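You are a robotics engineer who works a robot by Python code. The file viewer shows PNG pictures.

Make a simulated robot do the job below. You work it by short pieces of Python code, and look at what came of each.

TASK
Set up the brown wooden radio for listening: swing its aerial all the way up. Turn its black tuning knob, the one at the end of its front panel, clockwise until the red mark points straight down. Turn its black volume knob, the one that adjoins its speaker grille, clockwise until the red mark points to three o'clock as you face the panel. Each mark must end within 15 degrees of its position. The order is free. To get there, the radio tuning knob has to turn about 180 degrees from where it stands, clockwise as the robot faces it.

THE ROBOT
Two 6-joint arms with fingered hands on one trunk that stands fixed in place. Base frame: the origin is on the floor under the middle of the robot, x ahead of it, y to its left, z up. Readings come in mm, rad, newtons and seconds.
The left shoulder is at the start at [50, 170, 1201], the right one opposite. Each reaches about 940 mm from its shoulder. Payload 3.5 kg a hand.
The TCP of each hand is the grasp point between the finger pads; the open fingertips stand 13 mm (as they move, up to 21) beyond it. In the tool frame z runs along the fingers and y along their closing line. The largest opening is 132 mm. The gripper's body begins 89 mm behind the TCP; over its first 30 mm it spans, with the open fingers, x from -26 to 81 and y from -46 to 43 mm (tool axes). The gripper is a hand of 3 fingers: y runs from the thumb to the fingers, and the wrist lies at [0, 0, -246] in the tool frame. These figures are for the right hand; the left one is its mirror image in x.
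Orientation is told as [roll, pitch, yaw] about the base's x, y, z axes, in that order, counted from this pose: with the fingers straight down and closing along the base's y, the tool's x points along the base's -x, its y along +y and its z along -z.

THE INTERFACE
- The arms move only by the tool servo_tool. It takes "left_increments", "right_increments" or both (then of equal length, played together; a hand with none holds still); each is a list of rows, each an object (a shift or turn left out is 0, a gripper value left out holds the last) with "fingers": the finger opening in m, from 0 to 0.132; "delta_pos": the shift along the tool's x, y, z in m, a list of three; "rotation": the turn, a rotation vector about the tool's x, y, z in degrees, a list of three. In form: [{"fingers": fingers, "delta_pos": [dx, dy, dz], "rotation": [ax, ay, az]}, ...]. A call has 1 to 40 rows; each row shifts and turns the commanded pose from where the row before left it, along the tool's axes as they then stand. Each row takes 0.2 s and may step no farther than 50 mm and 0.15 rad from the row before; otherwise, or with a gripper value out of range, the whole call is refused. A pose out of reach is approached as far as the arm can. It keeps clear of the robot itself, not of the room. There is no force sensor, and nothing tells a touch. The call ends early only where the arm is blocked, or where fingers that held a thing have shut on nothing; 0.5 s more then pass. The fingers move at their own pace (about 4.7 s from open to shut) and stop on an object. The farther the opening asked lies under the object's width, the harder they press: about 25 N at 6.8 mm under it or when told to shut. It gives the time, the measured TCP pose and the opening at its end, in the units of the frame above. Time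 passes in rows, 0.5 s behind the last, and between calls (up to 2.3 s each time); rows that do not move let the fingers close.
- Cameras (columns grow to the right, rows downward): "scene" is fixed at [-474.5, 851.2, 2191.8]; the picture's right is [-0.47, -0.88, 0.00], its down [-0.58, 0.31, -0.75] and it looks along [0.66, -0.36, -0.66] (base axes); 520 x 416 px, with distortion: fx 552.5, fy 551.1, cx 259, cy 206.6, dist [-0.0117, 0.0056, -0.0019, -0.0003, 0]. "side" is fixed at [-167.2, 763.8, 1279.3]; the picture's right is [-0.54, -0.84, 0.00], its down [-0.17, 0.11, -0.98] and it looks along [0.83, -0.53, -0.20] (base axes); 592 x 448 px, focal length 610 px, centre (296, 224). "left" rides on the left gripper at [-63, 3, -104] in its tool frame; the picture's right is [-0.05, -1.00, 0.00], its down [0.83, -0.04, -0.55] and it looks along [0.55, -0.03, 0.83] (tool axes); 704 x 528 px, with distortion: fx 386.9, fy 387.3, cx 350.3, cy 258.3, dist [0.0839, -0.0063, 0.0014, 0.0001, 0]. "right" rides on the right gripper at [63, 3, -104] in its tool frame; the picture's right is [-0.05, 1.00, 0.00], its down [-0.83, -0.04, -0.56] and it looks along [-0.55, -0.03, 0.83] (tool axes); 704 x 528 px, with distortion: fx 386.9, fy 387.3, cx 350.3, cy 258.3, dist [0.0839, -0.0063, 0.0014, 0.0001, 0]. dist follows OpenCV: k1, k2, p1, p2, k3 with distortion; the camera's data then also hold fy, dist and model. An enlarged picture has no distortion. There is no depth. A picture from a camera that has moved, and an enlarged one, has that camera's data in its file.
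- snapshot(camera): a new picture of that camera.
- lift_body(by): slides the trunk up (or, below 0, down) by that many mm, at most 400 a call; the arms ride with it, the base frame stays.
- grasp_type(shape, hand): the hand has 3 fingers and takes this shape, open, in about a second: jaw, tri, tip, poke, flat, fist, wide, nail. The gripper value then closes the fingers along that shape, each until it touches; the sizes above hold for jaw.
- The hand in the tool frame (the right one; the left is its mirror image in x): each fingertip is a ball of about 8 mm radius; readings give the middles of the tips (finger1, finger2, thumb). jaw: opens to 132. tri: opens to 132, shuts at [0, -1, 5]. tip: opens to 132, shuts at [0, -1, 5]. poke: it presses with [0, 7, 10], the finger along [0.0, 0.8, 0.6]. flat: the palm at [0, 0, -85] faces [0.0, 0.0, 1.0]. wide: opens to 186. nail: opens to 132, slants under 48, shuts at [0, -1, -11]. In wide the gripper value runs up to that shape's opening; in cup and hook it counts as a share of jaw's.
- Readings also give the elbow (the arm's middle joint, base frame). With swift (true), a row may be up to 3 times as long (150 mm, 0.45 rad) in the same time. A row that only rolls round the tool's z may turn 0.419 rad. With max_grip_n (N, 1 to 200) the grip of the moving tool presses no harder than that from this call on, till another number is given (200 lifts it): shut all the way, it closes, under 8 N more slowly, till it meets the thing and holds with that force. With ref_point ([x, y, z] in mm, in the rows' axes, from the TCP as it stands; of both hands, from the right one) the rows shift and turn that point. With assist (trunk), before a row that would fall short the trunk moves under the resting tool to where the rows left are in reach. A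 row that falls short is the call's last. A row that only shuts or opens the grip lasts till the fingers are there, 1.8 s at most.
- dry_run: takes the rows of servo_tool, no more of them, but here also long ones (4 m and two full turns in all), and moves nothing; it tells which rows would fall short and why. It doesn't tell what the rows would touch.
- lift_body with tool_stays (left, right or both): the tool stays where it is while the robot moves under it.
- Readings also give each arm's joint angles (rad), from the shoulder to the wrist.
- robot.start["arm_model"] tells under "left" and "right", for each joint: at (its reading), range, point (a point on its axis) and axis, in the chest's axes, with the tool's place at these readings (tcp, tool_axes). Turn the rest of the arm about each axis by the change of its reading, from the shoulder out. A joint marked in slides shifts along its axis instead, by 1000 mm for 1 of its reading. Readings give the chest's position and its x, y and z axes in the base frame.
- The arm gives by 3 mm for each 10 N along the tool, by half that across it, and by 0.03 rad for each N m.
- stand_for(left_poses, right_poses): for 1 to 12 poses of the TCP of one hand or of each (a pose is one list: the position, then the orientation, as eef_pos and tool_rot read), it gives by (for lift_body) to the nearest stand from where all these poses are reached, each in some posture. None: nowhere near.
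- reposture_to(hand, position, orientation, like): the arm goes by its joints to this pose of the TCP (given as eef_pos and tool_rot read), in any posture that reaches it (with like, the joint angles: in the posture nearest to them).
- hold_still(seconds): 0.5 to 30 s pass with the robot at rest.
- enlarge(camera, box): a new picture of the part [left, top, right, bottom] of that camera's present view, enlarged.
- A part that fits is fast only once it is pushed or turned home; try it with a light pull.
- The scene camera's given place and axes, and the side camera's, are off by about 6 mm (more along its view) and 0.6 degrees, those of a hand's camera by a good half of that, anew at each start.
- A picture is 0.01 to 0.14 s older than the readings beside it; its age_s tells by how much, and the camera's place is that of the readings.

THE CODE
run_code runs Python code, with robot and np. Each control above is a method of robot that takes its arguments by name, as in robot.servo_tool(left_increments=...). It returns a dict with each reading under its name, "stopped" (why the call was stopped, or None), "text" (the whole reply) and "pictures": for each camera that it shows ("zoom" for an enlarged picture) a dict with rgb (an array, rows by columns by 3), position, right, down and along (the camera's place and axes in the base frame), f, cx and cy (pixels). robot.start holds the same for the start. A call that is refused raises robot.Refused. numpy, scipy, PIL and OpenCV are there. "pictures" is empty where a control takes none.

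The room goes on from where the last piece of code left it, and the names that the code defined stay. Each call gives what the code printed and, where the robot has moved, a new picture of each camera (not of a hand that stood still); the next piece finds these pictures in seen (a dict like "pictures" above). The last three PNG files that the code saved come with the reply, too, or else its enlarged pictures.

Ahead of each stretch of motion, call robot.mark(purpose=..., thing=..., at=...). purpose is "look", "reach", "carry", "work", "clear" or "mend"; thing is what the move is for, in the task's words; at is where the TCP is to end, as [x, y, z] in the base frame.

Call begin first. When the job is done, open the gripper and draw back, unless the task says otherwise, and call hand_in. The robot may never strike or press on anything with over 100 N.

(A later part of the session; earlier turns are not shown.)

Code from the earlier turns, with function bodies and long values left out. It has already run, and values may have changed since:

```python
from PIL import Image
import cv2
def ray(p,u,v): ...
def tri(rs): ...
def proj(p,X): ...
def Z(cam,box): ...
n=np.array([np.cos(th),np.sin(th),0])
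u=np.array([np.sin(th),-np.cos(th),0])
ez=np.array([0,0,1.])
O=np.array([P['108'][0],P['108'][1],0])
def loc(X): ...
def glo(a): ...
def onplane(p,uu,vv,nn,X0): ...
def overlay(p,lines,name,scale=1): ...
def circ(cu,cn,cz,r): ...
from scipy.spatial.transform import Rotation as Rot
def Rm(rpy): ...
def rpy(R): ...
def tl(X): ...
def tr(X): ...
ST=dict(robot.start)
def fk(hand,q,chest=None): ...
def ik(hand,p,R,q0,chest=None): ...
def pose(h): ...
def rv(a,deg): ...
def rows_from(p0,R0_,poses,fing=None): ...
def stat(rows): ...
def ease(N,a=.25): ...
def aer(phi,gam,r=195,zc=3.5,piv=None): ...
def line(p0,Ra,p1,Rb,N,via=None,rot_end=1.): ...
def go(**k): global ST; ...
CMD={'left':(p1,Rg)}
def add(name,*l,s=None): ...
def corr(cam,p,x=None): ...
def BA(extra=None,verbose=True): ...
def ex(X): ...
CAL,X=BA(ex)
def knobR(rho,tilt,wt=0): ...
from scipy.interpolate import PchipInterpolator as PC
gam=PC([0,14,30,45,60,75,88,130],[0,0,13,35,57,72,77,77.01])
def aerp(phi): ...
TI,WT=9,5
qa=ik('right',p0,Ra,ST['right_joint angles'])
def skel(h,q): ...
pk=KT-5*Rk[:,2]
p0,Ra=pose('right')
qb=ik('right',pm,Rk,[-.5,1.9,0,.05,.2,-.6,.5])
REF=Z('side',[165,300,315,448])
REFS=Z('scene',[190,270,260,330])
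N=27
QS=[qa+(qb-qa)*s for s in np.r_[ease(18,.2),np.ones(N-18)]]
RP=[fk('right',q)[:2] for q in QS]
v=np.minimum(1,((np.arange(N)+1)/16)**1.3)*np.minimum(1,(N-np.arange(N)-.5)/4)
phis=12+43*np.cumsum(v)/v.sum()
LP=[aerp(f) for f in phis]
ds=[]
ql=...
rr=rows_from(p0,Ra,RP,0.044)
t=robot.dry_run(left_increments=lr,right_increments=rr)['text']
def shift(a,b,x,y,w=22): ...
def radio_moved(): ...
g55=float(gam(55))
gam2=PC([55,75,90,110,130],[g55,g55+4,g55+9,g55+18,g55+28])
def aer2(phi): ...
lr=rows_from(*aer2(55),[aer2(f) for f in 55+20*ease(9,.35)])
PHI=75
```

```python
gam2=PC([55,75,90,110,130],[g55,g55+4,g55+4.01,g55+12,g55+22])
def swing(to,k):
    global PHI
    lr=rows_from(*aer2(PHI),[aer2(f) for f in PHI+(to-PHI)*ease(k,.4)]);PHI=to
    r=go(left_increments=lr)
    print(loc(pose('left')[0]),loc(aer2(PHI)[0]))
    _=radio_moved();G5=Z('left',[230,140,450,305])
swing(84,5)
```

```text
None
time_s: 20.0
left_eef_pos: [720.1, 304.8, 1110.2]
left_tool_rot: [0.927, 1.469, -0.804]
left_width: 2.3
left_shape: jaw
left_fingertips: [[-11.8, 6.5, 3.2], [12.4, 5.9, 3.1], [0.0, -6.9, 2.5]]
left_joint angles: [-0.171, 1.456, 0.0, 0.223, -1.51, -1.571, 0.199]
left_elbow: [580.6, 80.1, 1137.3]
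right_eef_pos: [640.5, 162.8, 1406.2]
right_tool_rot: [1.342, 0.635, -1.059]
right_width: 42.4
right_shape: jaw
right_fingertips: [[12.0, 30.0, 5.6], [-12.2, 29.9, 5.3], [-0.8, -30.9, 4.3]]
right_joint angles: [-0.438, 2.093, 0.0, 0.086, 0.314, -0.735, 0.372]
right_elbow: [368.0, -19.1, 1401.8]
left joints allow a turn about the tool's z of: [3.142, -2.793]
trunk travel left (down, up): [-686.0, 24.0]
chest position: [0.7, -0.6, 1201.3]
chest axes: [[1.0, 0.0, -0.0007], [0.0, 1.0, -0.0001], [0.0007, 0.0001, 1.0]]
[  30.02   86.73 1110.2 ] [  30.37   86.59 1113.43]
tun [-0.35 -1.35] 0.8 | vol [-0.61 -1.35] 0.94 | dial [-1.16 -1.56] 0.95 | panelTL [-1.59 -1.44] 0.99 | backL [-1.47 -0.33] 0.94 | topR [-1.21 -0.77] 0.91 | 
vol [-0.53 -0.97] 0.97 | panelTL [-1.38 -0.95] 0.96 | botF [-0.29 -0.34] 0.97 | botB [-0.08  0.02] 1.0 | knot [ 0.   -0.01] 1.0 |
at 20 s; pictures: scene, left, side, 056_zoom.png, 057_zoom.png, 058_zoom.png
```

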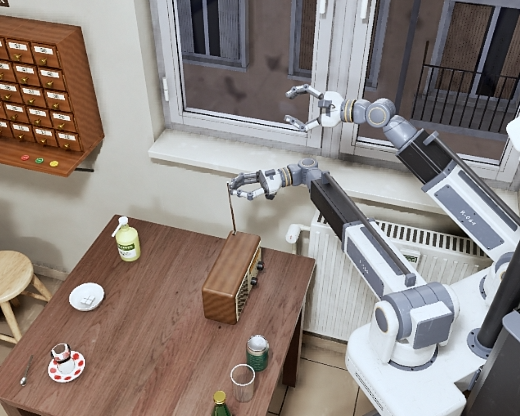

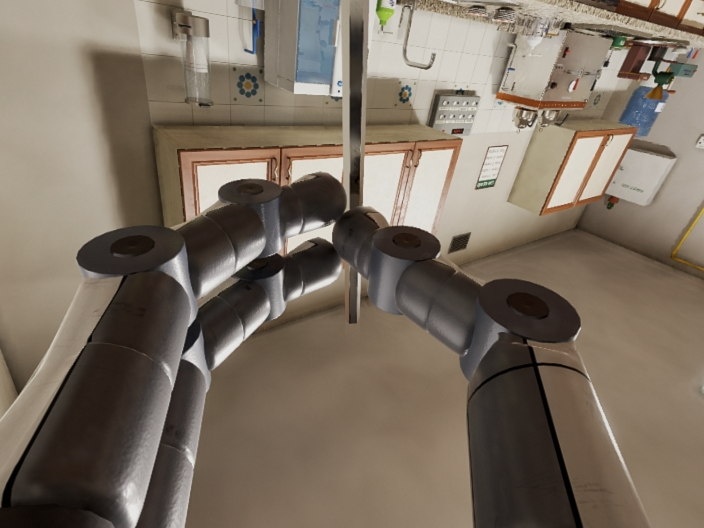

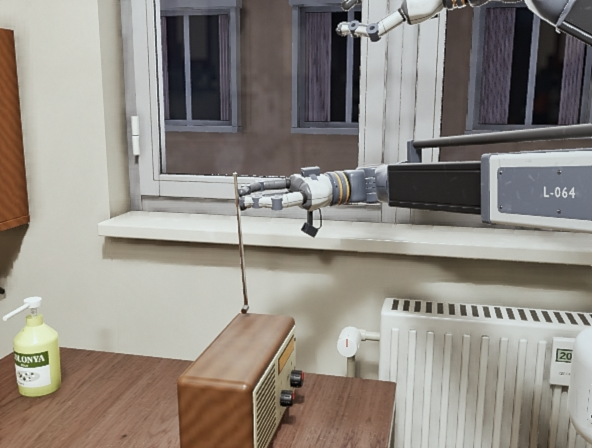

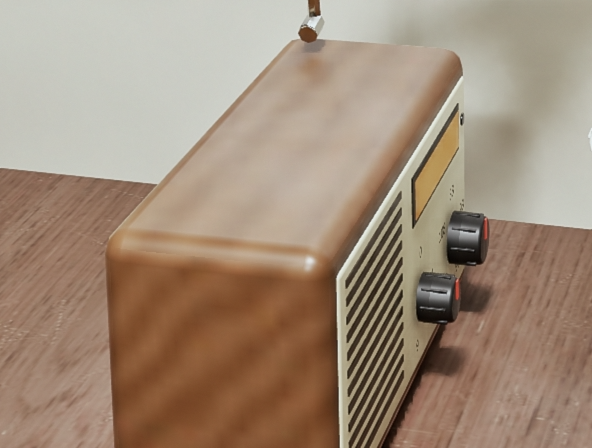

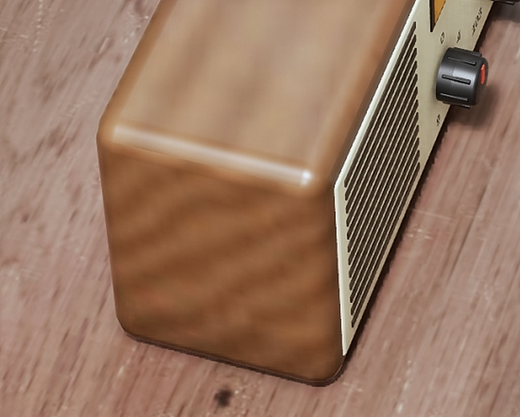

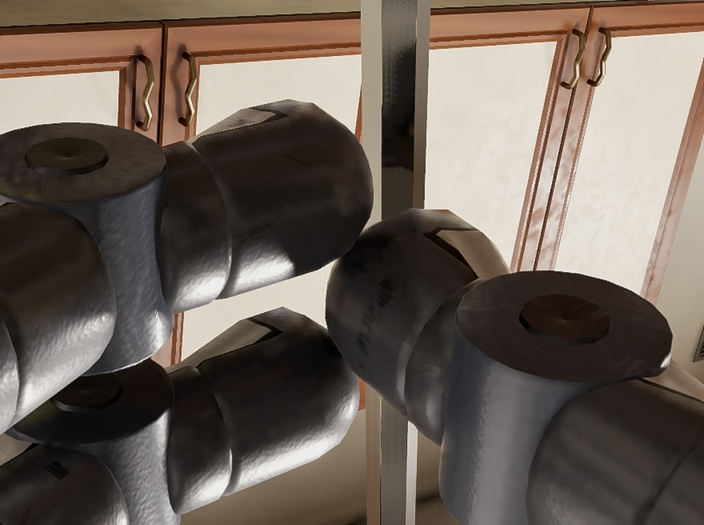

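```python
pc,Rc=aer2(84)
PIV2=glo([49,91.3,917.3])
def aer3(phi):return aer(phi,90,r=197,zc=3.0,piv=PIV2)
pt,Rt=aer3(81)
robot.mark(purpose='mend',thing='aerial of the radio',at=pt.tolist())
rod=pt+3*Rt[:,2]
W=[(pc-3*n,Rc),(pc-7*n,Rc)]
c0=Rc.T@(rod-W[-1][0]);print(c0)
w=Rot.from_matrix(Rc.T@Rt).as_rotvec()
for s,t in zip(np.r_[ease(7,.3),1,1],[0,0,.03,.1,.25,.45,.68,.9,1]):
    R=Rc@Rot.from_rotvec(w*s).as_matrix();c=np.array([c0[0]*(1-s),c0[1]*(1-s),c0[2]+(3-c0[2])*t]);W.append((rod-R@c,R))
lr=rows_from(pc,Rc,W,[None,None]+[.022]*9);print(stat(lr))
r=go(left_increments=lr)
print(loc(pose('left')[0]),loc(pt))
_=radio_moved();G5=Z('left',[230,140,450,305]);G6=Z('side',[205,160,295,235]);G7=Z('scene',[205,160,275,240])
```

```text
[-0.27 -3.14 16.68]
(11, np.float64(4.0), np.float64(0.113))
None
time_s: 22.5
left_eef_pos: [713.8, 313.4, 1109.3]
left_tool_rot: [1.558, 1.413, -0.799]
left_width: 20.6
left_shape: jaw
left_fingertips: [[-12.0, 18.5, 5.3], [11.8, 18.9, 4.9], [0.1, -20.2, 3.1]]
left_joint angles: [-0.063, 1.389, 0.0, 0.079, -1.726, -0.862, 0.398]
left_elbow: [439.6, 146.1, 1131.0]
right_eef_pos: [640.3, 163.6, 1407.2]
right_tool_rot: [1.342, 0.635, -1.059]
right_width: 42.4
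right_shape: jaw
right_fingertips: [[12.0, 30.0, 5.6], [-12.2, 29.9, 5.3], [-0.8, -30.9, 4.3]]
right_joint angles: [-0.438, 2.093, 0.0, 0.086, 0.314, -0.733, 0.372]
right_elbow: [368.3, -20.3, 1402.9]
left joints allow a turn about the tool's z of: [3.316, -2.618]
trunk travel left (down, up): [-686.0, 24.0]
chest position: [0.8, -0.5, 1201.3]
chest axes: [[1.0, 0.0, -0.0008], [0.0, 1.0, -0.0003], [0.0008, 0.0003, 1.0]]
[  19.48   88.3  1109.3 ] [  18.18   88.3  1111.87]
tun [ 0.16 -0.13] 0.81 | vol [-0.09 -0.03] 0.98 | dial [-0.03 -0.1 ] 0.99 | panelTL [-0.08 -0.13] 0.99 | backL [-0.03 -0.03] 0.99 | topR [ 0.01 -0.04] 0.99 | 
vol [ 0.   -0.04] 0.99 | panelTL [-0.06 -0.17] 0.98 | botF [-0.06 -0.09] 1.0 | botB [-0.02 -0.  ] 1.0 | knot [0. 0.] 1.0 |
at 23 s; pictures: scene, left, side, 063_zoom.png, 064_zoom.png, 065_zoom.png
```

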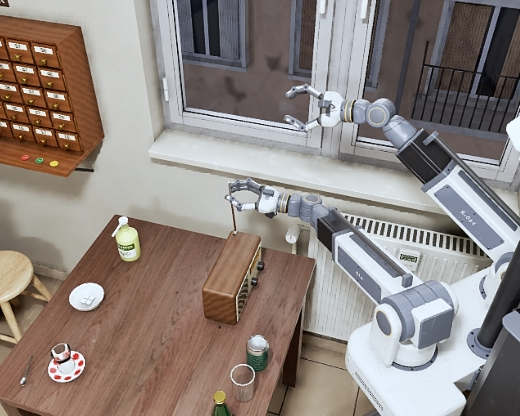

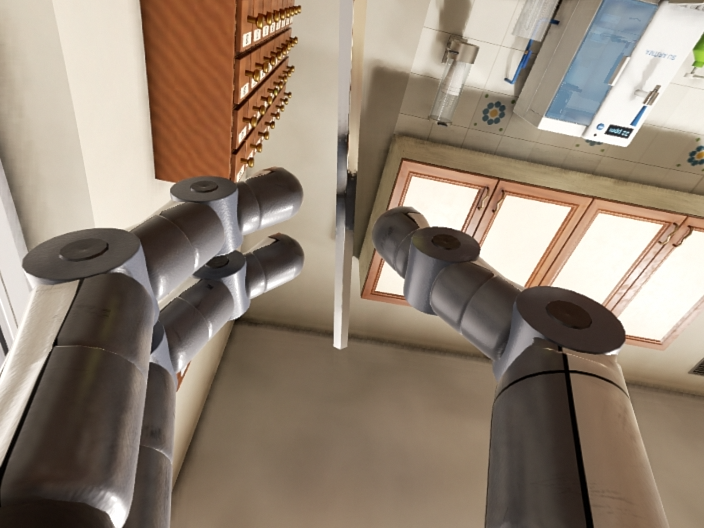

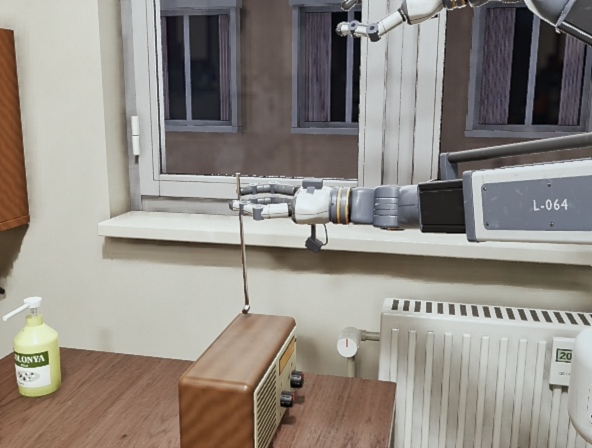

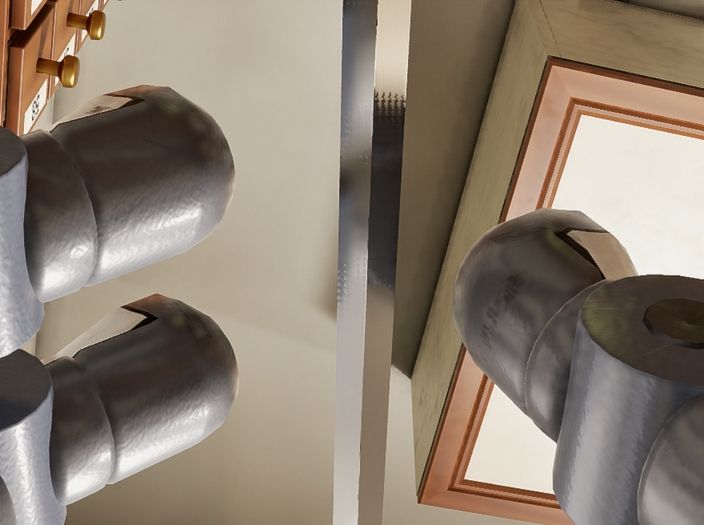

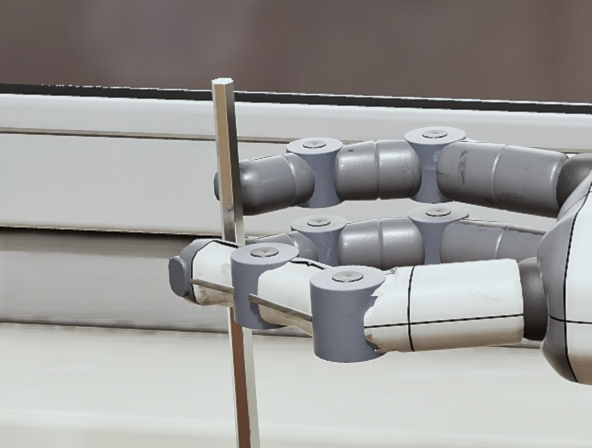

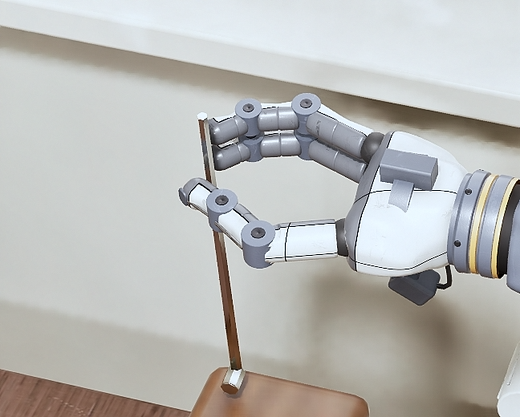

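```python
def ang(g6,a,g7,b):
    T,e=tri([ray(corr('side',g6),*a),ray(corr('scene',g7),*b)]);d=loc(T)-loc(PIV2)
    print('tip',loc(T),e,'len',np.linalg.norm(d),'angle',np.degrees(np.arctan2(d[2],-d[0])))
ang(G6,(222,81),G7,(202,116))
T6,T7=G6,G7
pc,Rc=aer3(81)
def aer4(phi):
    p,R=aer3(phi);return p-1.5*n,R
robot.mark(purpose='work',thing='aerial of the radio',at=aer4(83)[0].tolist())
W=[aer4(80.5),aer4(80.5),aer4(80.5)]+[aer4(f) for f in (81.1,82,82.7,83)]
lr=rows_from(pc,Rc,W,[.014,0,0,0,0,0,0]);lr[1]={'fingers':0.};lr[2]={'fingers':0.};PHI=83
r=go(left_increments=lr,max_grip_n=6)
print(loc(pose('left')[0]),loc(aer4(PHI)[0]))
_=radio_moved();G5=Z('left',[230,140,450,305]);G6=Z('side',[205,160,295,235]);G7=Z('scene',[205,160,275,240])
```

```text
tip [   7.54   90.45 1160.21] [0.6, 0.6] len 246.4260740103324 angle 80.31499361765725
None
time_s: 25.3
left_eef_pos: [716.5, 310.6, 1109.8]
left_tool_rot: [1.578, 1.444, -0.783]
left_width: 2.8
left_shape: jaw
left_fingertips: [[-12.2, 6.8, 5.2], [12.2, 7.7, 3.6], [0.1, -14.4, 5.4]]
left_joint angles: [-0.072, 1.389, 0.0, 0.08, -1.73, -0.869, 0.367]
left_elbow: [442.9, 141.1, 1129.4]
right_eef_pos: [640.1, 164.0, 1407.3]
right_tool_rot: [1.342, 0.635, -1.059]
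right_width: 42.4
right_shape: jaw
right_fingertips: [[12.0, 30.0, 5.6], [-12.2, 29.9, 5.3], [-0.8, -30.9, 4.3]]
right_joint angles: [-0.438, 2.093, 0.0, 0.086, 0.314, -0.735, 0.372]
right_elbow: [366.4, -21.0, 1405.7]
left joints allow a turn about the tool's z of: [3.316, -2.618]
trunk travel left (down, up): [-686.0, 24.0]
chest position: [-0.2, 1.4, 1201.0]
chest axes: [[1.0, 0.0001, -0.0007], [-0.0001, 1.0, -0.0007], [0.0007, 0.0007, 1.0]]
[  23.37   88.25 1109.8 ] [  24.99   86.8  1112.83]
tun [-0.91 -0.39] 0.79 | vol [-2.85 -0.51] 0.98 | dial [-3.11 -0.91] 0.83 | panelTL [-6.66 -0.17] 0.96 | backL [-4.96 -2.18] 0.95 | topR [-0.07 -0.31] 0.98 | 
vol [-2.49 -0.87] 0.96 | panelTL [-5.45 -1.06] 0.94 | botF [-5.05 -2.12] 0.95 | botB [-4.19 -3.1 ] 0.96 | knot [ 0.   -0.01] 1.0 |
at 25 s; pictures: scene, left, side, 070_zoom.png, 071_zoom.png, 072_zoom.png
```

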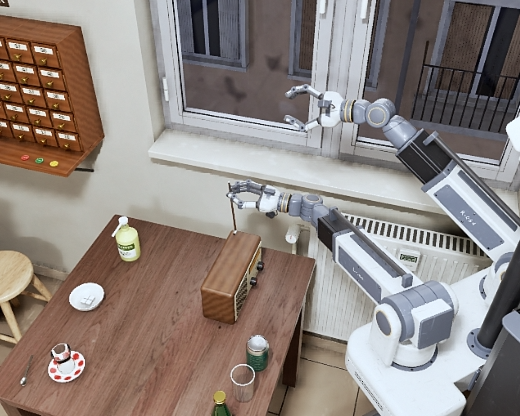

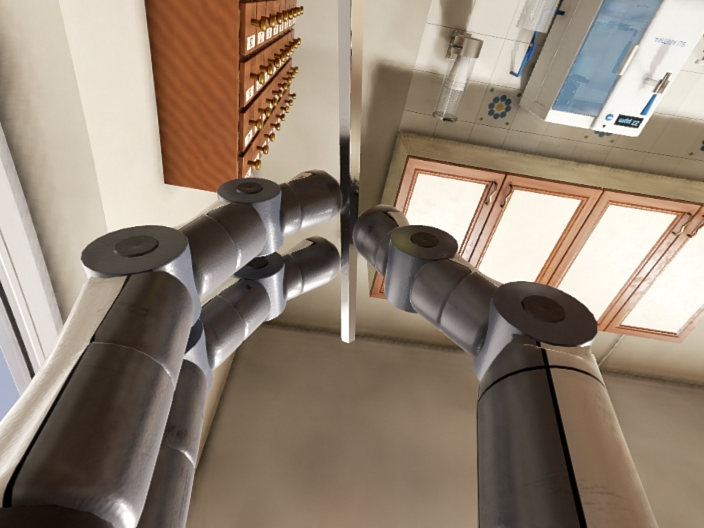

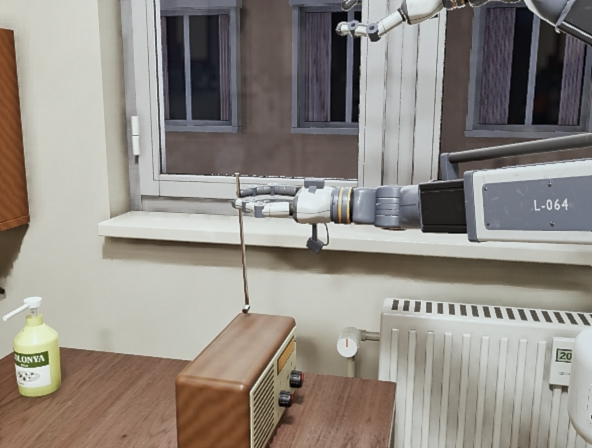

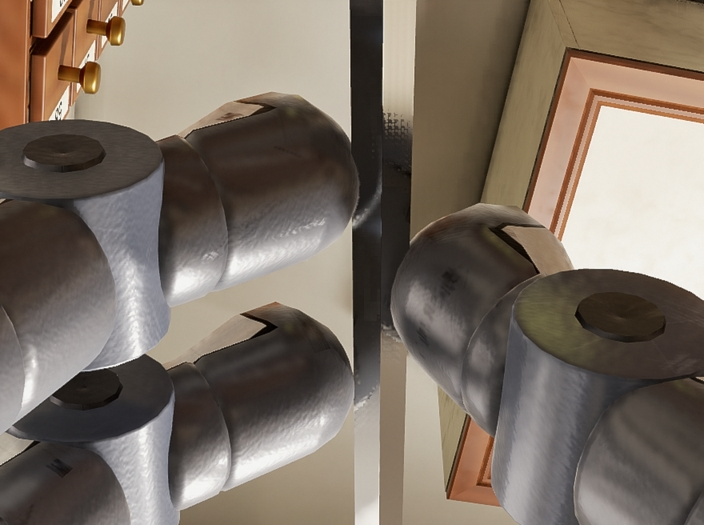

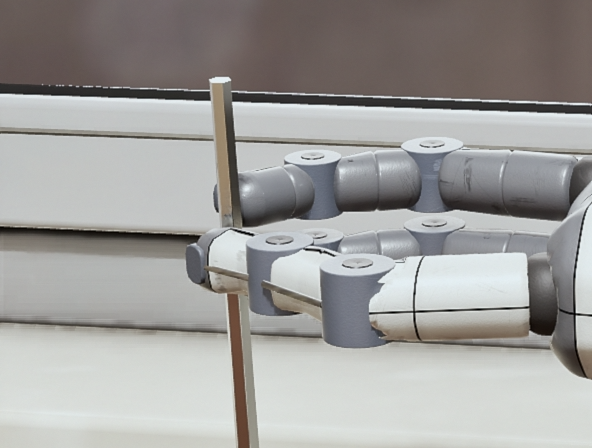

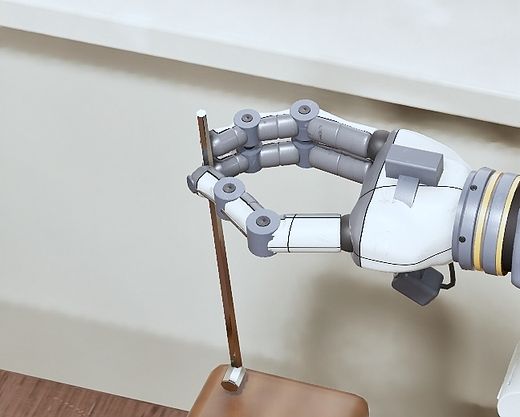

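```python
ang(G6,(220,80),G7,(201,113))
pc,Rc=aer4(83)
p1,R1=aer4(82)
W=[(pc,Rc),(p1,R1)]
sh=fk('left',ST['left_joint angles'])[2][1]
def sph(w):d=w-sh;return np.array([np.arctan2(d[1],d[0]),np.arcsin(d[2]/np.linalg.norm(d)),np.linalg.norm(d)])
def unsph(s):return sh+s[2]*np.array([np.cos(s[0])*np.cos(s[1]),np.sin(s[0])*np.cos(s[1]),np.sin(s[1])])
back=50
s0=sph(p1-back*n-246*R1[:,2]);s1=np.array([.66,.59,452]);print(s0)
M=20;eb=np.r_[ease(6,.4),np.ones(M-6)];es=np.r_[np.zeros(3),ease(M-3,.3)]
for b_,s in zip(eb,es):
    sp_=s0+(s1-s0)*s;sp_[2]-=10*np.sin(np.pi*s**.5)
    W.append((unsph(sp_)+246*R1[:,2]+(1-b_)*back*n,R1))
rodpts=np.linspace(PIV2,glo([7.5,91,1160]),60)
hp=np.array([[x,sg*y,z] for y,z in [(25,5),(38,-16),(51,-46),(31,-90)] for sg,x in [(1,12),(1,-12),(-1,0)]])
ql=np.array(ST['left_joint angles']);b=skel('right',ST['right_joint angles'])
for p,R in W:
    ql=ik('left',p,R,ql);a=skel('left',ql)
    print(loc(p),round(np.linalg.norm((p+hp@R.T)[:,None]-rodpts[None],axis=2).min()),round(np.linalg.norm(a[:,None]-b[None],axis=2).min()),ql)
lr=rows_from(pc,Rc,W,.034);lr[0]={'fingers':.034};print(stat(lr))
print(robot.dry_run(left_increments=lr)['text'])
```

```text
tip [  10.06   91.9  1160.15] [0.6, 0.6] len 245.95407206136616 angle 80.89072038207969
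[ -0.15  -0.19 468.55]
[  24.99   86.8  1112.83] 16 283 [-0.07  1.39  0.    0.08 -1.72 -0.87  0.36]
[  21.58   86.8  1112.38] 19 284 [-0.07  1.39  0.    0.08 -1.73 -0.86  0.38]
[  21.58   83.07 1112.38] 19 283 [-0.07  1.39  0.    0.08 -1.73 -0.87  0.38]
[  21.58   73.41 1112.38] 23 281 [-0.09  1.39  0.    0.07 -1.72 -0.88  0.38]
[  21.58   61.8  1112.38] 31 279 [-0.11  1.39  0.    0.06 -1.72 -0.9   0.38]
[  16.89   51.99 1117.16] 41 277 [-0.12  1.39  0.    0.05 -1.71 -0.91  0.37]
[   8.22   51.23 1129.69] 40 275 [-0.11  1.42  0.    0.04 -1.7  -0.9   0.34]
[  -4.49   61.95 1148.73] 26 272 [-0.07  1.46  0.    0.04 -1.67 -0.86  0.29]
[ -21.19   79.65 1172.5 ] 8 255 [-0.02  1.51  0.    0.04 -1.63 -0.8   0.23]
[ -41.24   97.93 1198.82] 35 240 [ 0.04  1.56  0.    0.03 -1.58 -0.74  0.15]
[ -63.28  114.5  1225.45] 67 229 [ 0.1   1.62  0.    0.03 -1.51 -0.68  0.06]
[ -86.87  128.7  1251.91] 97 225 [ 0.16  1.68  0.    0.03 -1.42 -0.62 -0.05]
[-111.8   140.26 1278.16] 132 227 [ 0.23  1.74  0.    0.03 -1.3  -0.58 -0.18]
[-137.82  148.97 1304.14] 168 235 [ 0.29  1.8   0.    0.03 -1.17 -0.54 -0.32]
[-164.6   154.66 1329.77] 205 249 [ 0.35  1.86  0.    0.03 -1.02 -0.51 -0.47]
[-191.81  157.24 1354.98] 241 268 [ 0.41  1.92  0.    0.03 -0.86 -0.5  -0.64]
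[-219.09  156.63 1379.67] 277 290 [ 0.47  1.98  0.    0.03 -0.69 -0.51 -0.81]
[-245.62  152.92 1403.34] 312 314 [ 0.53  2.03  0.    0.03 -0.52 -0.52 -0.97]
[-268.86  147.01 1423.99] 343 316 [ 0.58  2.09  0.    0.03 -0.39 -0.55 -1.09]
[-286.69  140.63 1439.87] 366 316 [ 0.62  2.13  0.    0.03 -0.29 -0.57 -1.18]
[-297.8   135.79 1449.84] 381 316 [ 0.65  2.15  0.    0.03 -0.23 -0.59 -1.24]
[-301.55  133.98 1453.22] 386 316 [ 0.66  2.16  0.    0.03 -0.21 -0.6  -1.25]
(22, np.float64(38.3), np.float64(0.017))
every row is in reach
left fingertips at the last pose, as now bent (base frame): [[530.0, 570.0, 1441.0], [527.0, 571.0, 1464.0], [514.0, 586.0, 1450.0]]
at 25 s; pictures: scene, side
```

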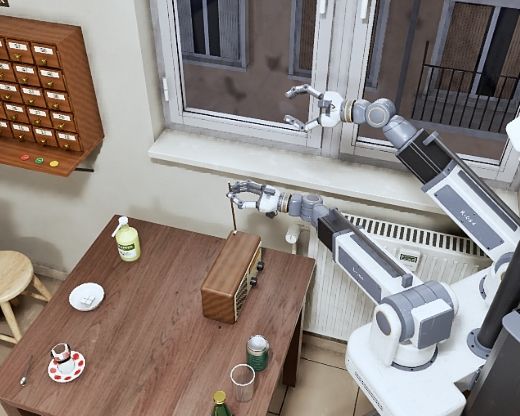

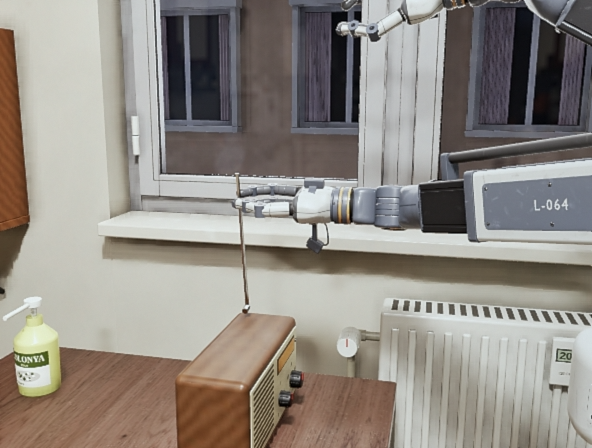

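```python
W=[(pc,Rc),(p1,R1)]
back=66
s0=sph(p1-back*n-246*R1[:,2]);s1=np.array([.60,.61,448])
M=21;eb=np.r_[ease(7,.4),np.ones(M-7)];es=np.r_[np.zeros(4),ease(M-4,.35)];ey=np.r_[np.zeros(4),ease(12,.25),np.ones(M-16)]
for b_,s,y in zip(eb,es,ey):
    sp_=s0+(s1-s0)*s;sp_[2]-=10*np.sin(np.pi*s**.5);R=rv(ez,22*y)@R1
    W.append((unsph(sp_)+246*R[:,2]+(1-b_)*back*n,R))
ql=np.array(ST['left_joint angles']);dd=[]
for p,R in W:
    ql=ik('left',p,R,ql);a=skel('left',ql)
    dd.append([round(np.linalg.norm((p+hp@R.T)[:,None]-rodpts[None],axis=2).min()),round(np.linalg.norm(a[:,None]-b[None],axis=2).min()),round(ql[3]*1000)])
dd=np.array(dd);print(dd.T,loc(W[-1][0]),W[-1][0])
lr=rows_from(pc,Rc,W,.034);lr[0]={'fingers':.034};print(stat(lr))
t=robot.dry_run(left_increments=lr)['text'];print(t)
if dd[5:,0].min()>38 and dd[:,1].min()>170 and t.startswith('every'):
    robot.mark(purpose='clear',thing='aerial of the radio',at=W[-1][0].tolist())
    r=go(left_increments=lr)
    _=radio_moved();G6=Z('side',[205,160,295,235]);G7=Z('scene',[205,160,275,240])
```

```text
[[ 16  19  19  23  32  43  56  53  42  34  52  83 118 159 202 246 288 327
  362 391 413 426 431]
 [283 284 283 281 279 275 273 271 271 260 245 231 220 217 222 234 252 274
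  297 316 316 316 316]
 [ 82  79  77  71  63  54  44  35  30  28  27  26  25  25  26  26  26  27
   27  27  28  28  28]] [-372.93  104.45 1458.39] [ 449.26  603.69 1458.39]
(23, np.float64(44.9), np.float64(0.039))
every row is in reach
left fingertips at the last pose, as now bent (base frame): [[459.0, 603.0, 1446.0], [456.0, 604.0, 1469.0], [438.0, 612.0, 1455.0]]
at 25 s; pictures: scene, side
```

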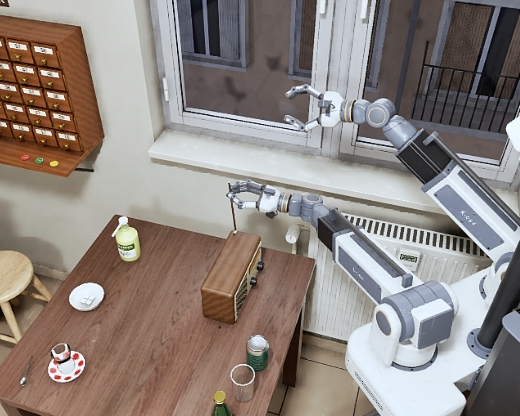

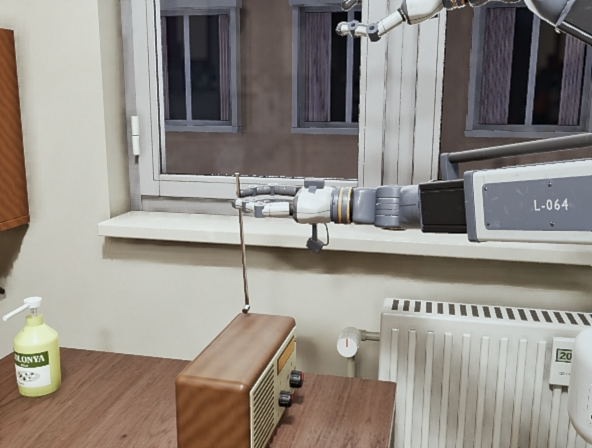

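```python
W=[(pc,Rc),(p1,R1)]
ey=np.r_[np.zeros(3),ease(11,.3),np.ones(M-14)]
for b_,s,y in zip(eb,es,ey):
    sp_=s0+(s1-s0)*s;sp_[2]-=10*np.sin(np.pi*s**.5);R=rv(ez,22*y)@R1
    W.append((unsph(sp_)+246*R[:,2]+(1-b_)*back*n,R))
dd=np.array([round(np.linalg.norm((p+hp@R.T)[:,None]-rodpts[None],axis=2).min()) for p,R in W]);print(dd)
lr=rows_from(pc,Rc,W,.034);lr[0]={'fingers':.034};print(stat(lr))
if dd[6:].min()>38:
    robot.mark(purpose='clear',thing='aerial of the radio',at=W[-1][0].tolist())
    r=go(left_increments=lr)
    _=radio_moved();G6=Z('side',[205,160,295,235]);G7=Z('scene',[205,160,275,240])
```

```text
[ 16  19  19  23  32  45  52  51  45  46  63  91 128 170 212 251 290 327
 362 391 413 426 431]
(23, np.float64(45.2), np.float64(0.044))
None
time_s: 31.1
left_eef_pos: [449.8, 603.6, 1458.9]
left_tool_rot: [1.572, 1.433, -0.401]
left_width: 33.8
left_shape: jaw
left_fingertips: [[-12.0, 25.1, 5.7], [11.5, 24.7, 5.3], [-0.6, -27.3, 3.3]]
left_joint angles: [0.6, 2.187, 0.0, 0.028, -0.834, -0.81, -0.782]
left_elbow: [280.7, 327.9, 1403.3]
right_eef_pos: [640.0, 164.0, 1407.3]
right_tool_rot: [1.342, 0.635, -1.059]
right_width: 42.4
right_shape: jaw
right_fingertips: [[12.0, 30.0, 5.6], [-12.2, 29.9, 5.3], [-0.8, -30.9, 4.3]]
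right_joint angles: [-0.438, 2.093, 0.0, 0.086, 0.314, -0.733, 0.372]
right_elbow: [366.4, -20.6, 1401.5]
left joints allow a turn about the tool's z of: [2.094, -3.665]
trunk travel left (down, up): [-686.0, 24.0]
chest position: [-0.2, 1.3, 1201.0]
chest axes: [[1.0, 0.0, -0.0007], [0.0, 1.0, -0.0006], [0.0007, 0.0006, 1.0]]
tun [-1.02 -0.39] 0.82 | vol [-2.85 -0.51] 0.98 | dial [-3.11 -0.9 ] 0.84 | panelTL [-6.68 -0.21] 0.96 | backL [-5.34 -1.55] 0.92 | topR [-0.11 -0.24] 0.99 | 
vol [-2.51 -0.87] 0.97 | panelTL [-5.47 -1.11] 0.93 | botF [-5.23 -1.75] 0.95 | botB [-4.48 -3.48] 0.96 | knot [ 0.   -0.01] 1.0 |
at 31 s; pictures: scene, left, side, 080_zoom.png, 081_zoom.png, 082_zoom.png
```

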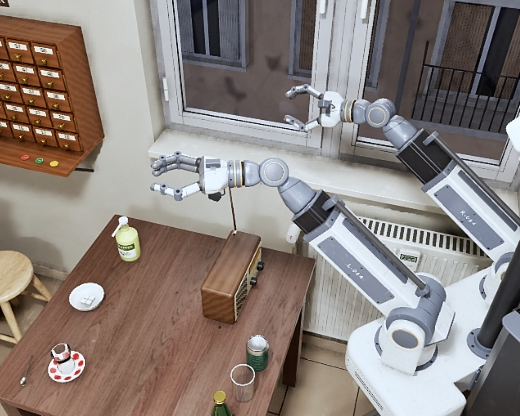

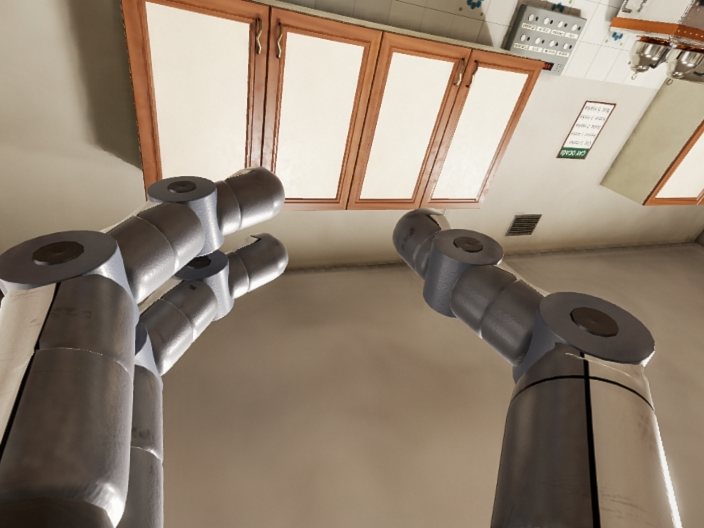

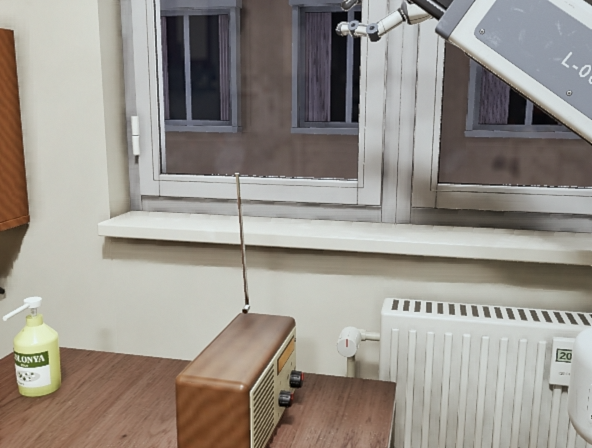

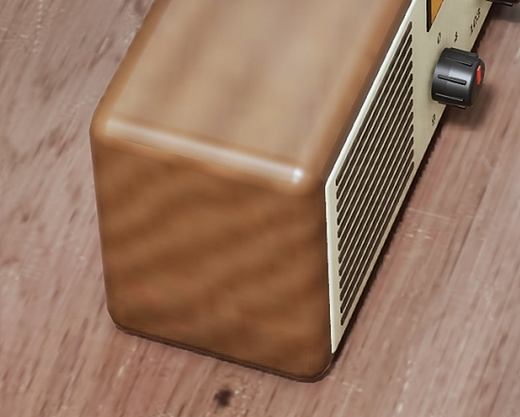

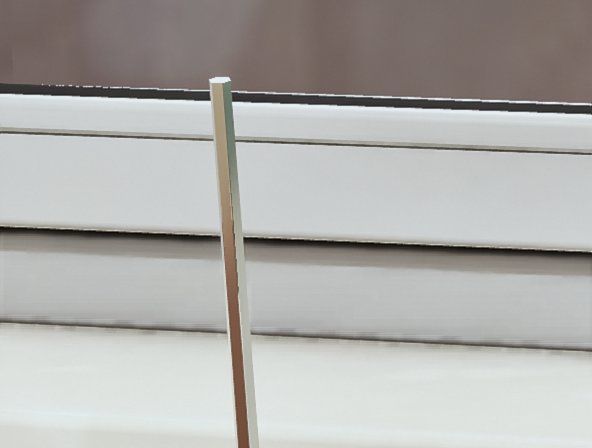

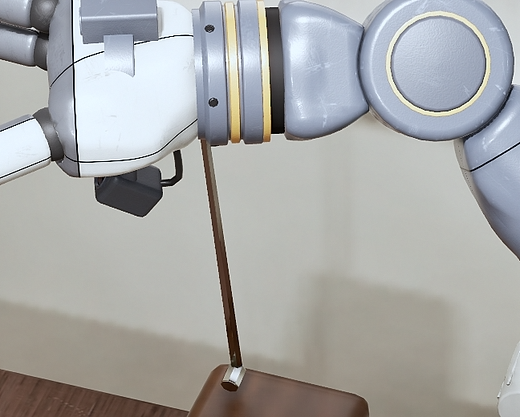

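```python
AER6=G6
A2=Z('side',[245,355,335,425]);C2=Z('scene',[215,240,295,305])
robot.mark(purpose='reach',thing='tuning knob',at=pk.tolist())
r=robot.lift_body(by=-400);ST.update({a:b for a,b in r.items() if a!='pictures'});print(r['stopped'],r['text'])
```

```text
None time_s: 36.5
left_eef_pos: [449.2, 602.9, 1058.8]
left_tool_rot: [1.579, 1.431, -0.396]
left_width: 33.8
left_shape: jaw
left_fingertips: [[-12.0, 25.1, 5.7], [11.5, 24.7, 5.3], [-0.6, -27.3, 3.3]]
left_joint angles: [0.599, 2.189, 0.0, 0.028, -0.836, -0.812, -0.782]
left_elbow: [284.6, 330.7, 1002.2]
right_eef_pos: [639.9, 163.3, 1007.8]
right_tool_rot: [1.342, 0.635, -1.059]
right_width: 42.4
right_shape: jaw
right_fingertips: [[12.0, 30.0, 5.6], [-12.2, 29.9, 5.3], [-0.8, -30.9, 4.3]]
right_joint angles: [-0.438, 2.096, 0.0, 0.086, 0.314, -0.737, 0.374]
right_elbow: [368.5, -22.1, 1003.4]
trunk travel left (down, up): [-286.0, 424.0]
chest position: [0.6, -0.2, 799.8]
chest axes: [[1.0, 0.0, -0.0006], [0.0, 1.0, -0.0006], [0.0006, 0.0006, 1.0]]
at 36 s; pictures: scene, right, left, side, 084_zoom.png, 085_zoom.png
```

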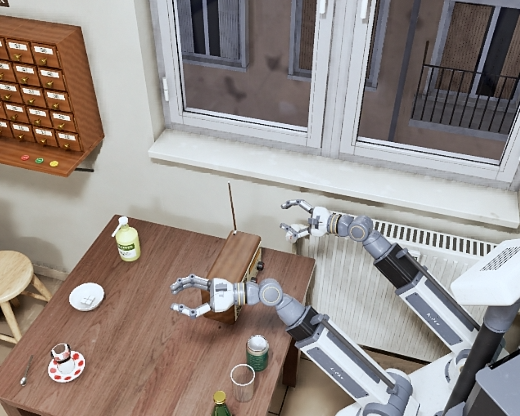

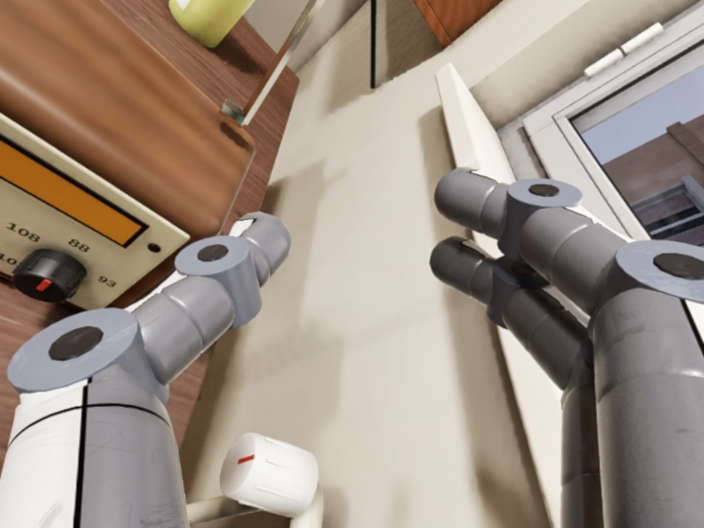

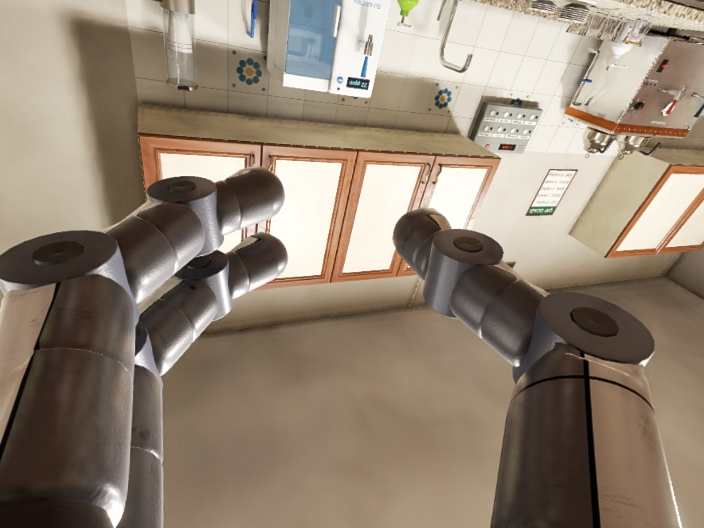

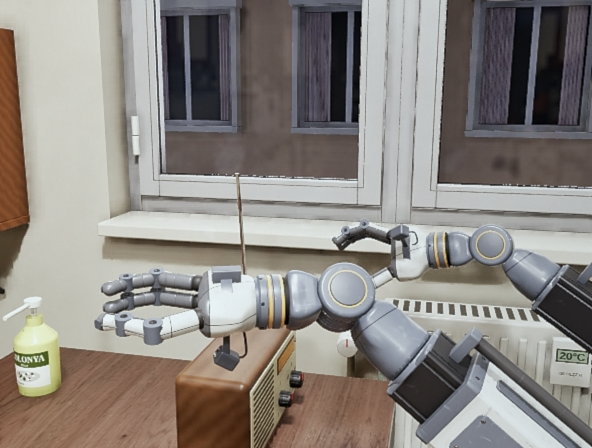

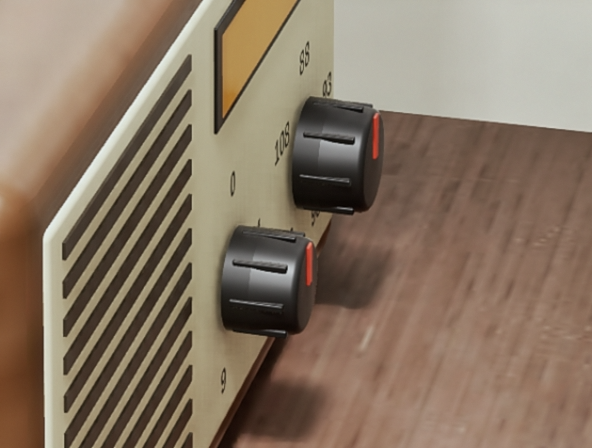

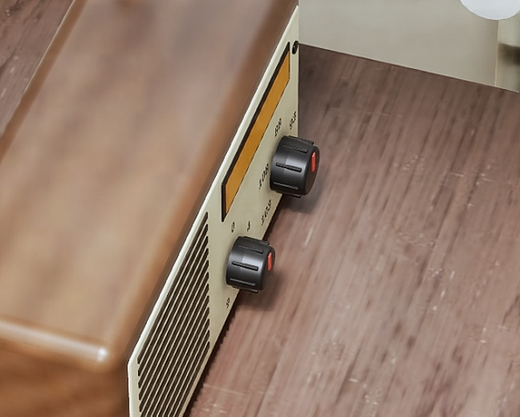

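```python
S2=dict(seen)
B2=Z('right',[0,190,200,340]);B3=Z('right',[200,130,520,330]);H2=Z('side',[320,205,420,290]);H3=Z('scene',[265,185,345,255])
im=np.zeros((448,592+520,3),np.uint8);im[:,:592]=H2['rgb'];im[:417,592:]=H3['rgb']
Image.fromarray(B2['rgb']).save('a.png');Image.fromarray(B3['rgb']).save('b.png');Image.fromarray(im).save('c.png')
pR,RR=pose('right')
for g,c in ((B3,'right'),(H2,'side'),(H3,'scene')):
    print([proj(corr(c,g),pR+RR@np.array(t)) for t in ST['right_fingertips']], g['f'])
for k in ('88','108','tun_mark','panelTR'):print(k,proj(corr('right',B2),X[k]))
```

```text
[array([543.39, 175.05]), array([529.52, 323.82]), array([116.17, 280.21])] 863.1
[array([119.2 , 194.76]), array([143.79, 225.16]), array([127.25, 382.42])] 3216.6
[array([128.37, 128.95]), array([146.54, 129.16]), array([126.37, 241.42])] 3281.4
88 [256.44 167.54]
108 [ 79.86 123.26]
tun_mark [145.98 303.96]
panelTR [622.48 136.68]
at 36 s; pictures: a.png, b.png, c.png
```

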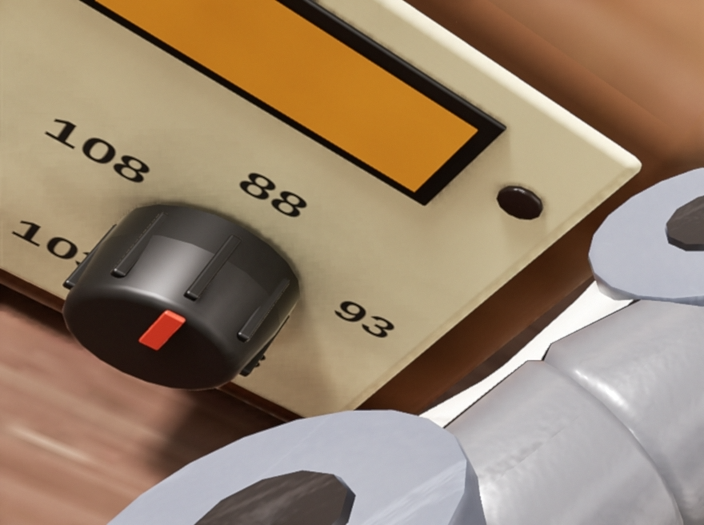

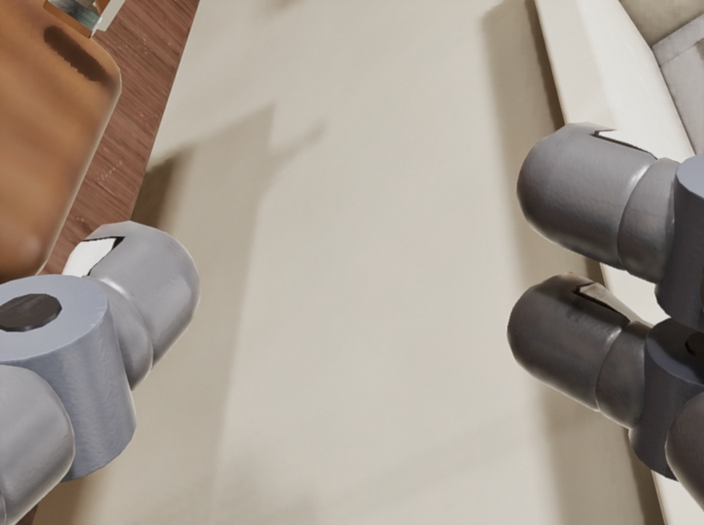

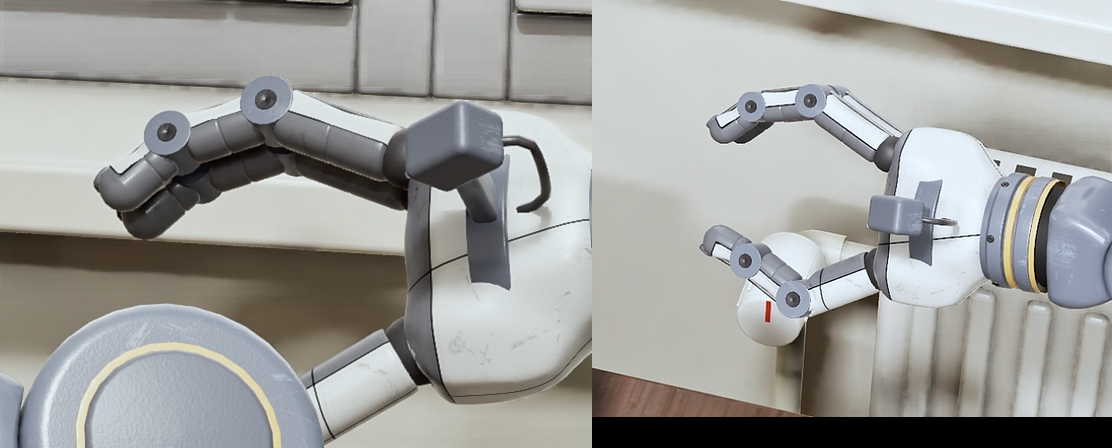

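```python
ft=[pR+RR@np.array(t) for t in [[12,29.8,5.3],[-12,29.8,5.3],[0,-30.8,4.2]]]
add(ft[0],('side',H2,122,189),('scene',H3,131,128),s=.7);add(ft[0],('right',B3,575,182),s=1.5)
add(ft[1],('side',H2,146,217),s=.7);add(ft[1],('right',B3,560,328),s=1.5)
add(ft[2],('scene',H3,127,240),s=.7);add(ft[2],('right',B3,144,283),s=1.5)
add('n88',('side',A2,305,58),('scene',C2,278,127));add('n88',('right',B2,273,195),s=1)
add('n108',('side',A2,283,143),('scene',C2,264,177));add('n108',('right',B2,99,150),s=1)
add('ntun_mark',('side',A2,376,135),('scene',C2,314,161));add('ntun_mark',('right',B2,161,331),s=1)
add('nvol_mark',('side',A2,310,264),('scene',C2,270,261))
add('nzero',('side',A2,233,184),('scene',C2,233,227))
add('ndial_BL',('side',A2,216,134),('scene',C2,222,222))
add('ndial_TL',('side',A2,215,29),('scene',C2,222,186))
add('nled',('scene',C2,295,47));add('nled',('right',B2,520,203),s=1)
add('ndial_TR',('scene',C2,289,42));add('ndial_TR',('right',B2,506,128),s=1)
def ex2(X):
    r=ex(X)
    ks=['88','108','tun_mark','vol_mark','zero','dial_BL','dial_TL']
    a=np.array([X[k] for k in ks]);b=np.array([X['n'+k] for k in ks])
    R=rv(ez,-1.5);d=b-a@R.T;d[:,:2]-=d[:,:2].mean(0)
    return r+list(d.ravel()/.4)+[(X['ndial_TR'][2]-X['ndial_TL'][2])/.6]
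CAL,X=BA(ex2)
```

```text
rms 0.42494640991165855 1.9657464769069966
{'side': array([-3.77, -1.22, -7.11, -6.3 ,  0.21, -1.38]), 'scene': array([-0.39, -1.21,  2.21, -3.11, -2.  ,  0.93]), 'left': array([ 3.38,  0.66, -1.37, -0.16,  2.65, -0.3 ]), 'right': array([-4.32, -0.44,  3.65, -0.23,  3.15,  8.26])}
108 [642.42 266.81 815.28] [  2.39   4.79 815.28] [0.92 0.65 0.97]
88 [659.06 250.   828.75] [ 26.04   4.8  828.75] [0.92 0.63 0.96]
dial_BL [597.05 312.6  848.15] [-62.07   4.76 848.15] [0.89 0.66 0.88]
dial_TL [597.03 312.47 875.77] [-62.     4.65 875.77] [0.85 0.64 0.8 ]
fj2 [ 614.72  478.47 1008.71] [-167.54  133.98 1008.71] [2.21 1.16 1.24]
fj3 [602.59 471.63 978.36] [-171.22  120.55  978.36] [2.24 1.18 1.31]
n108 [643.8  267.33 815.2 ] [  2.99   6.14 815.2 ] [0.85 0.61 0.97]
n88 [660.01 250.15 828.71] [ 26.6    5.58 828.71] [0.86 0.59 0.96]
ndial_BL [599.67 314.32 848.13] [-61.46   7.82 848.13] [0.91 0.67 0.89]
ndial_TL [599.65 314.24 875.75] [-61.41   7.75 875.75] [0.88 0.65 0.81]
ndial_TR [672.08 237.01 875.71] [ 44.43   4.92 875.71] [1.07 0.73 0.96]
nled [679.28 229.69 861.54] [ 54.7    4.88 861.54] [1.62 0.88 2.03]
ntun_mark [645.62 236.37 808.58] [ 26.28 -14.34 808.58] [0.87 0.61 1.03]
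nvol_mark [595.92 289.1  807.72] [-46.16 -12.58 807.72] [0.96 0.72 1.02]
nzero [610.31 302.96 827.29] [-45.89   7.4  827.29] [0.94 0.68 0.95]
panelTL [509.3  403.95 885.06] [-188.73    6.63  885.06] [1.81 1.09 1.2 ]
panelTR [685.86 224.61 884.31] [ 62.94   5.99 884.31] [0.92 0.62 0.96]
piv [739.06 293.21 915.84] [ 51.59  92.06 915.84] [0.97 0.66 0.94]
post [738.71 293.04 900.39] [ 51.48  91.69 900.39] [1.32 0.93 1.37]
tcorner [634.85  31.77 748.14] [ 164.13 -165.91  748.14] [2.12 1.78 3.28]
tip [565.95 467.66 916.17] [-194.16   91.71  916.17] [0.59 0.51 0.61]
tj2 [ 550.26  404.39 1010.4 ] [-160.23   36.06 1010.4 ] [2.16 1.3  1.26]
tj3 [560.52 417.73 983.  ] [-162.49   52.73  983.  ] [2.21 1.28 1.32]
tun_mark [644.96 235.88 808.57] [ 26.16 -15.16 808.57] [0.93 0.65 1.03]
vol_mark [593.9  287.27 807.68] [-46.28 -15.3  807.68] [0.96 0.7  1.01]
zero [607.97 301.49 827.31] [-46.5    4.7  827.31] [0.93 0.67 0.94]
at 36 s; pictures: none, as the robot has not moved
```

```python
n_old,u_old,O_old=n,u,O
th=np.radians(43.2)
n=np.array([np.cos(th),np.sin(th),0]);u=np.array([np.sin(th),-np.cos(th),0]);O=np.r_[X['n108'][:2],0]
for k in X:
    if k[0]=='n':print(k,loc(X[k]))
KT=glo([23.7,-13,801.5]);KV=glo([-48.8,-13,801.5])
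def kp(K,rho,back=0,up=0):
    R=knobR(rho,TI,WT);return K-R@np.array([0,1.3,4.8])-back*n+up*ez,R
p0,Ra=pose('right');p1,R1=kp(KT,-52,36,10)
W=line(p0,Ra,p1,R1,10,via=p1-20*n+25*ez)
rr=rows_from(p0,Ra,W);print(stat(rr))
t=robot.dry_run(right_increments=rows_from(p0,Ra,W+[kp(KT,a) for a in np.linspace(-52,42,14)]))['text'];print(t)
if t.startswith('every'):
    robot.mark(purpose='reach',thing='tuning knob',at=kp(KT,-52)[0].tolist())
    r=go(right_increments=rr);CMD['right']=(p1,R1);print(loc(p1),loc(pose('right')[0]),rpy(R1))
    A3=Z('side',[260,340,380,430]);C3=Z('scene',[235,235,315,300])
```

```text
n108 [  0.    0.  815.2]
n88 [ 23.61   0.06 828.71]
ndial_BL [-64.47  -0.   848.13]
ndial_TL [-64.42  -0.07 875.75]
ndial_TR [ 41.46  -0.13 875.71]
nled [ 51.73   0.1  861.54]
ntun_mark [ 23.81 -19.86 808.58]
nvol_mark [-48.65 -20.   807.72]
nzero [-48.9   -0.02 827.29]
(10, np.float64(36.1), np.float64(0.002))
every row is in reach
right fingertips at the last pose, as now bent (base frame): [[672.0, 221.0, 791.0], [658.0, 229.0, 774.0], [636.0, 259.0, 823.0]]
None
time_s: 39.0
left_eef_pos: [448.5, 603.5, 1059.1]
left_tool_rot: [1.581, 1.433, -0.394]
left_width: 33.8
left_shape: jaw
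left_fingertips: [[-12.0, 25.1, 5.7], [11.5, 24.7, 5.3], [-0.6, -27.3, 3.3]]
left_joint angles: [0.599, 2.187, 0.0, 0.028, -0.838, -0.812, -0.78]
left_elbow: [284.6, 330.7, 1002.2]
right_eef_pos: [620.5, 215.7, 812.1]
right_tool_rot: [1.346, 0.635, -1.073]
right_width: 42.4
right_shape: jaw
right_fingertips: [[12.0, 30.0, 5.6], [-12.2, 29.9, 5.3], [-0.8, -30.9, 4.3]]
right_joint angles: [-0.572, 1.695, 0.0, 0.03, 0.199, -0.311, 0.449]
right_elbow: [340.8, 17.6, 845.1]
right joints allow a turn about the tool's z of: [2.618, -3.491]
trunk travel left (down, up): [-286.0, 424.0]
chest position: [0.6, -0.1, 799.8]
chest axes: [[1.0, 0.0, -0.0006], [0.0, 1.0, -0.0006], [0.0006, 0.0006, 1.0]]
[ 22.31 -53.77 811.35] [ 21.68 -52.33 812.1 ] [ 1.34  0.63 -1.08]
at 39 s; pictures: scene, right, side, 094_zoom.png, 095_zoom.png
```

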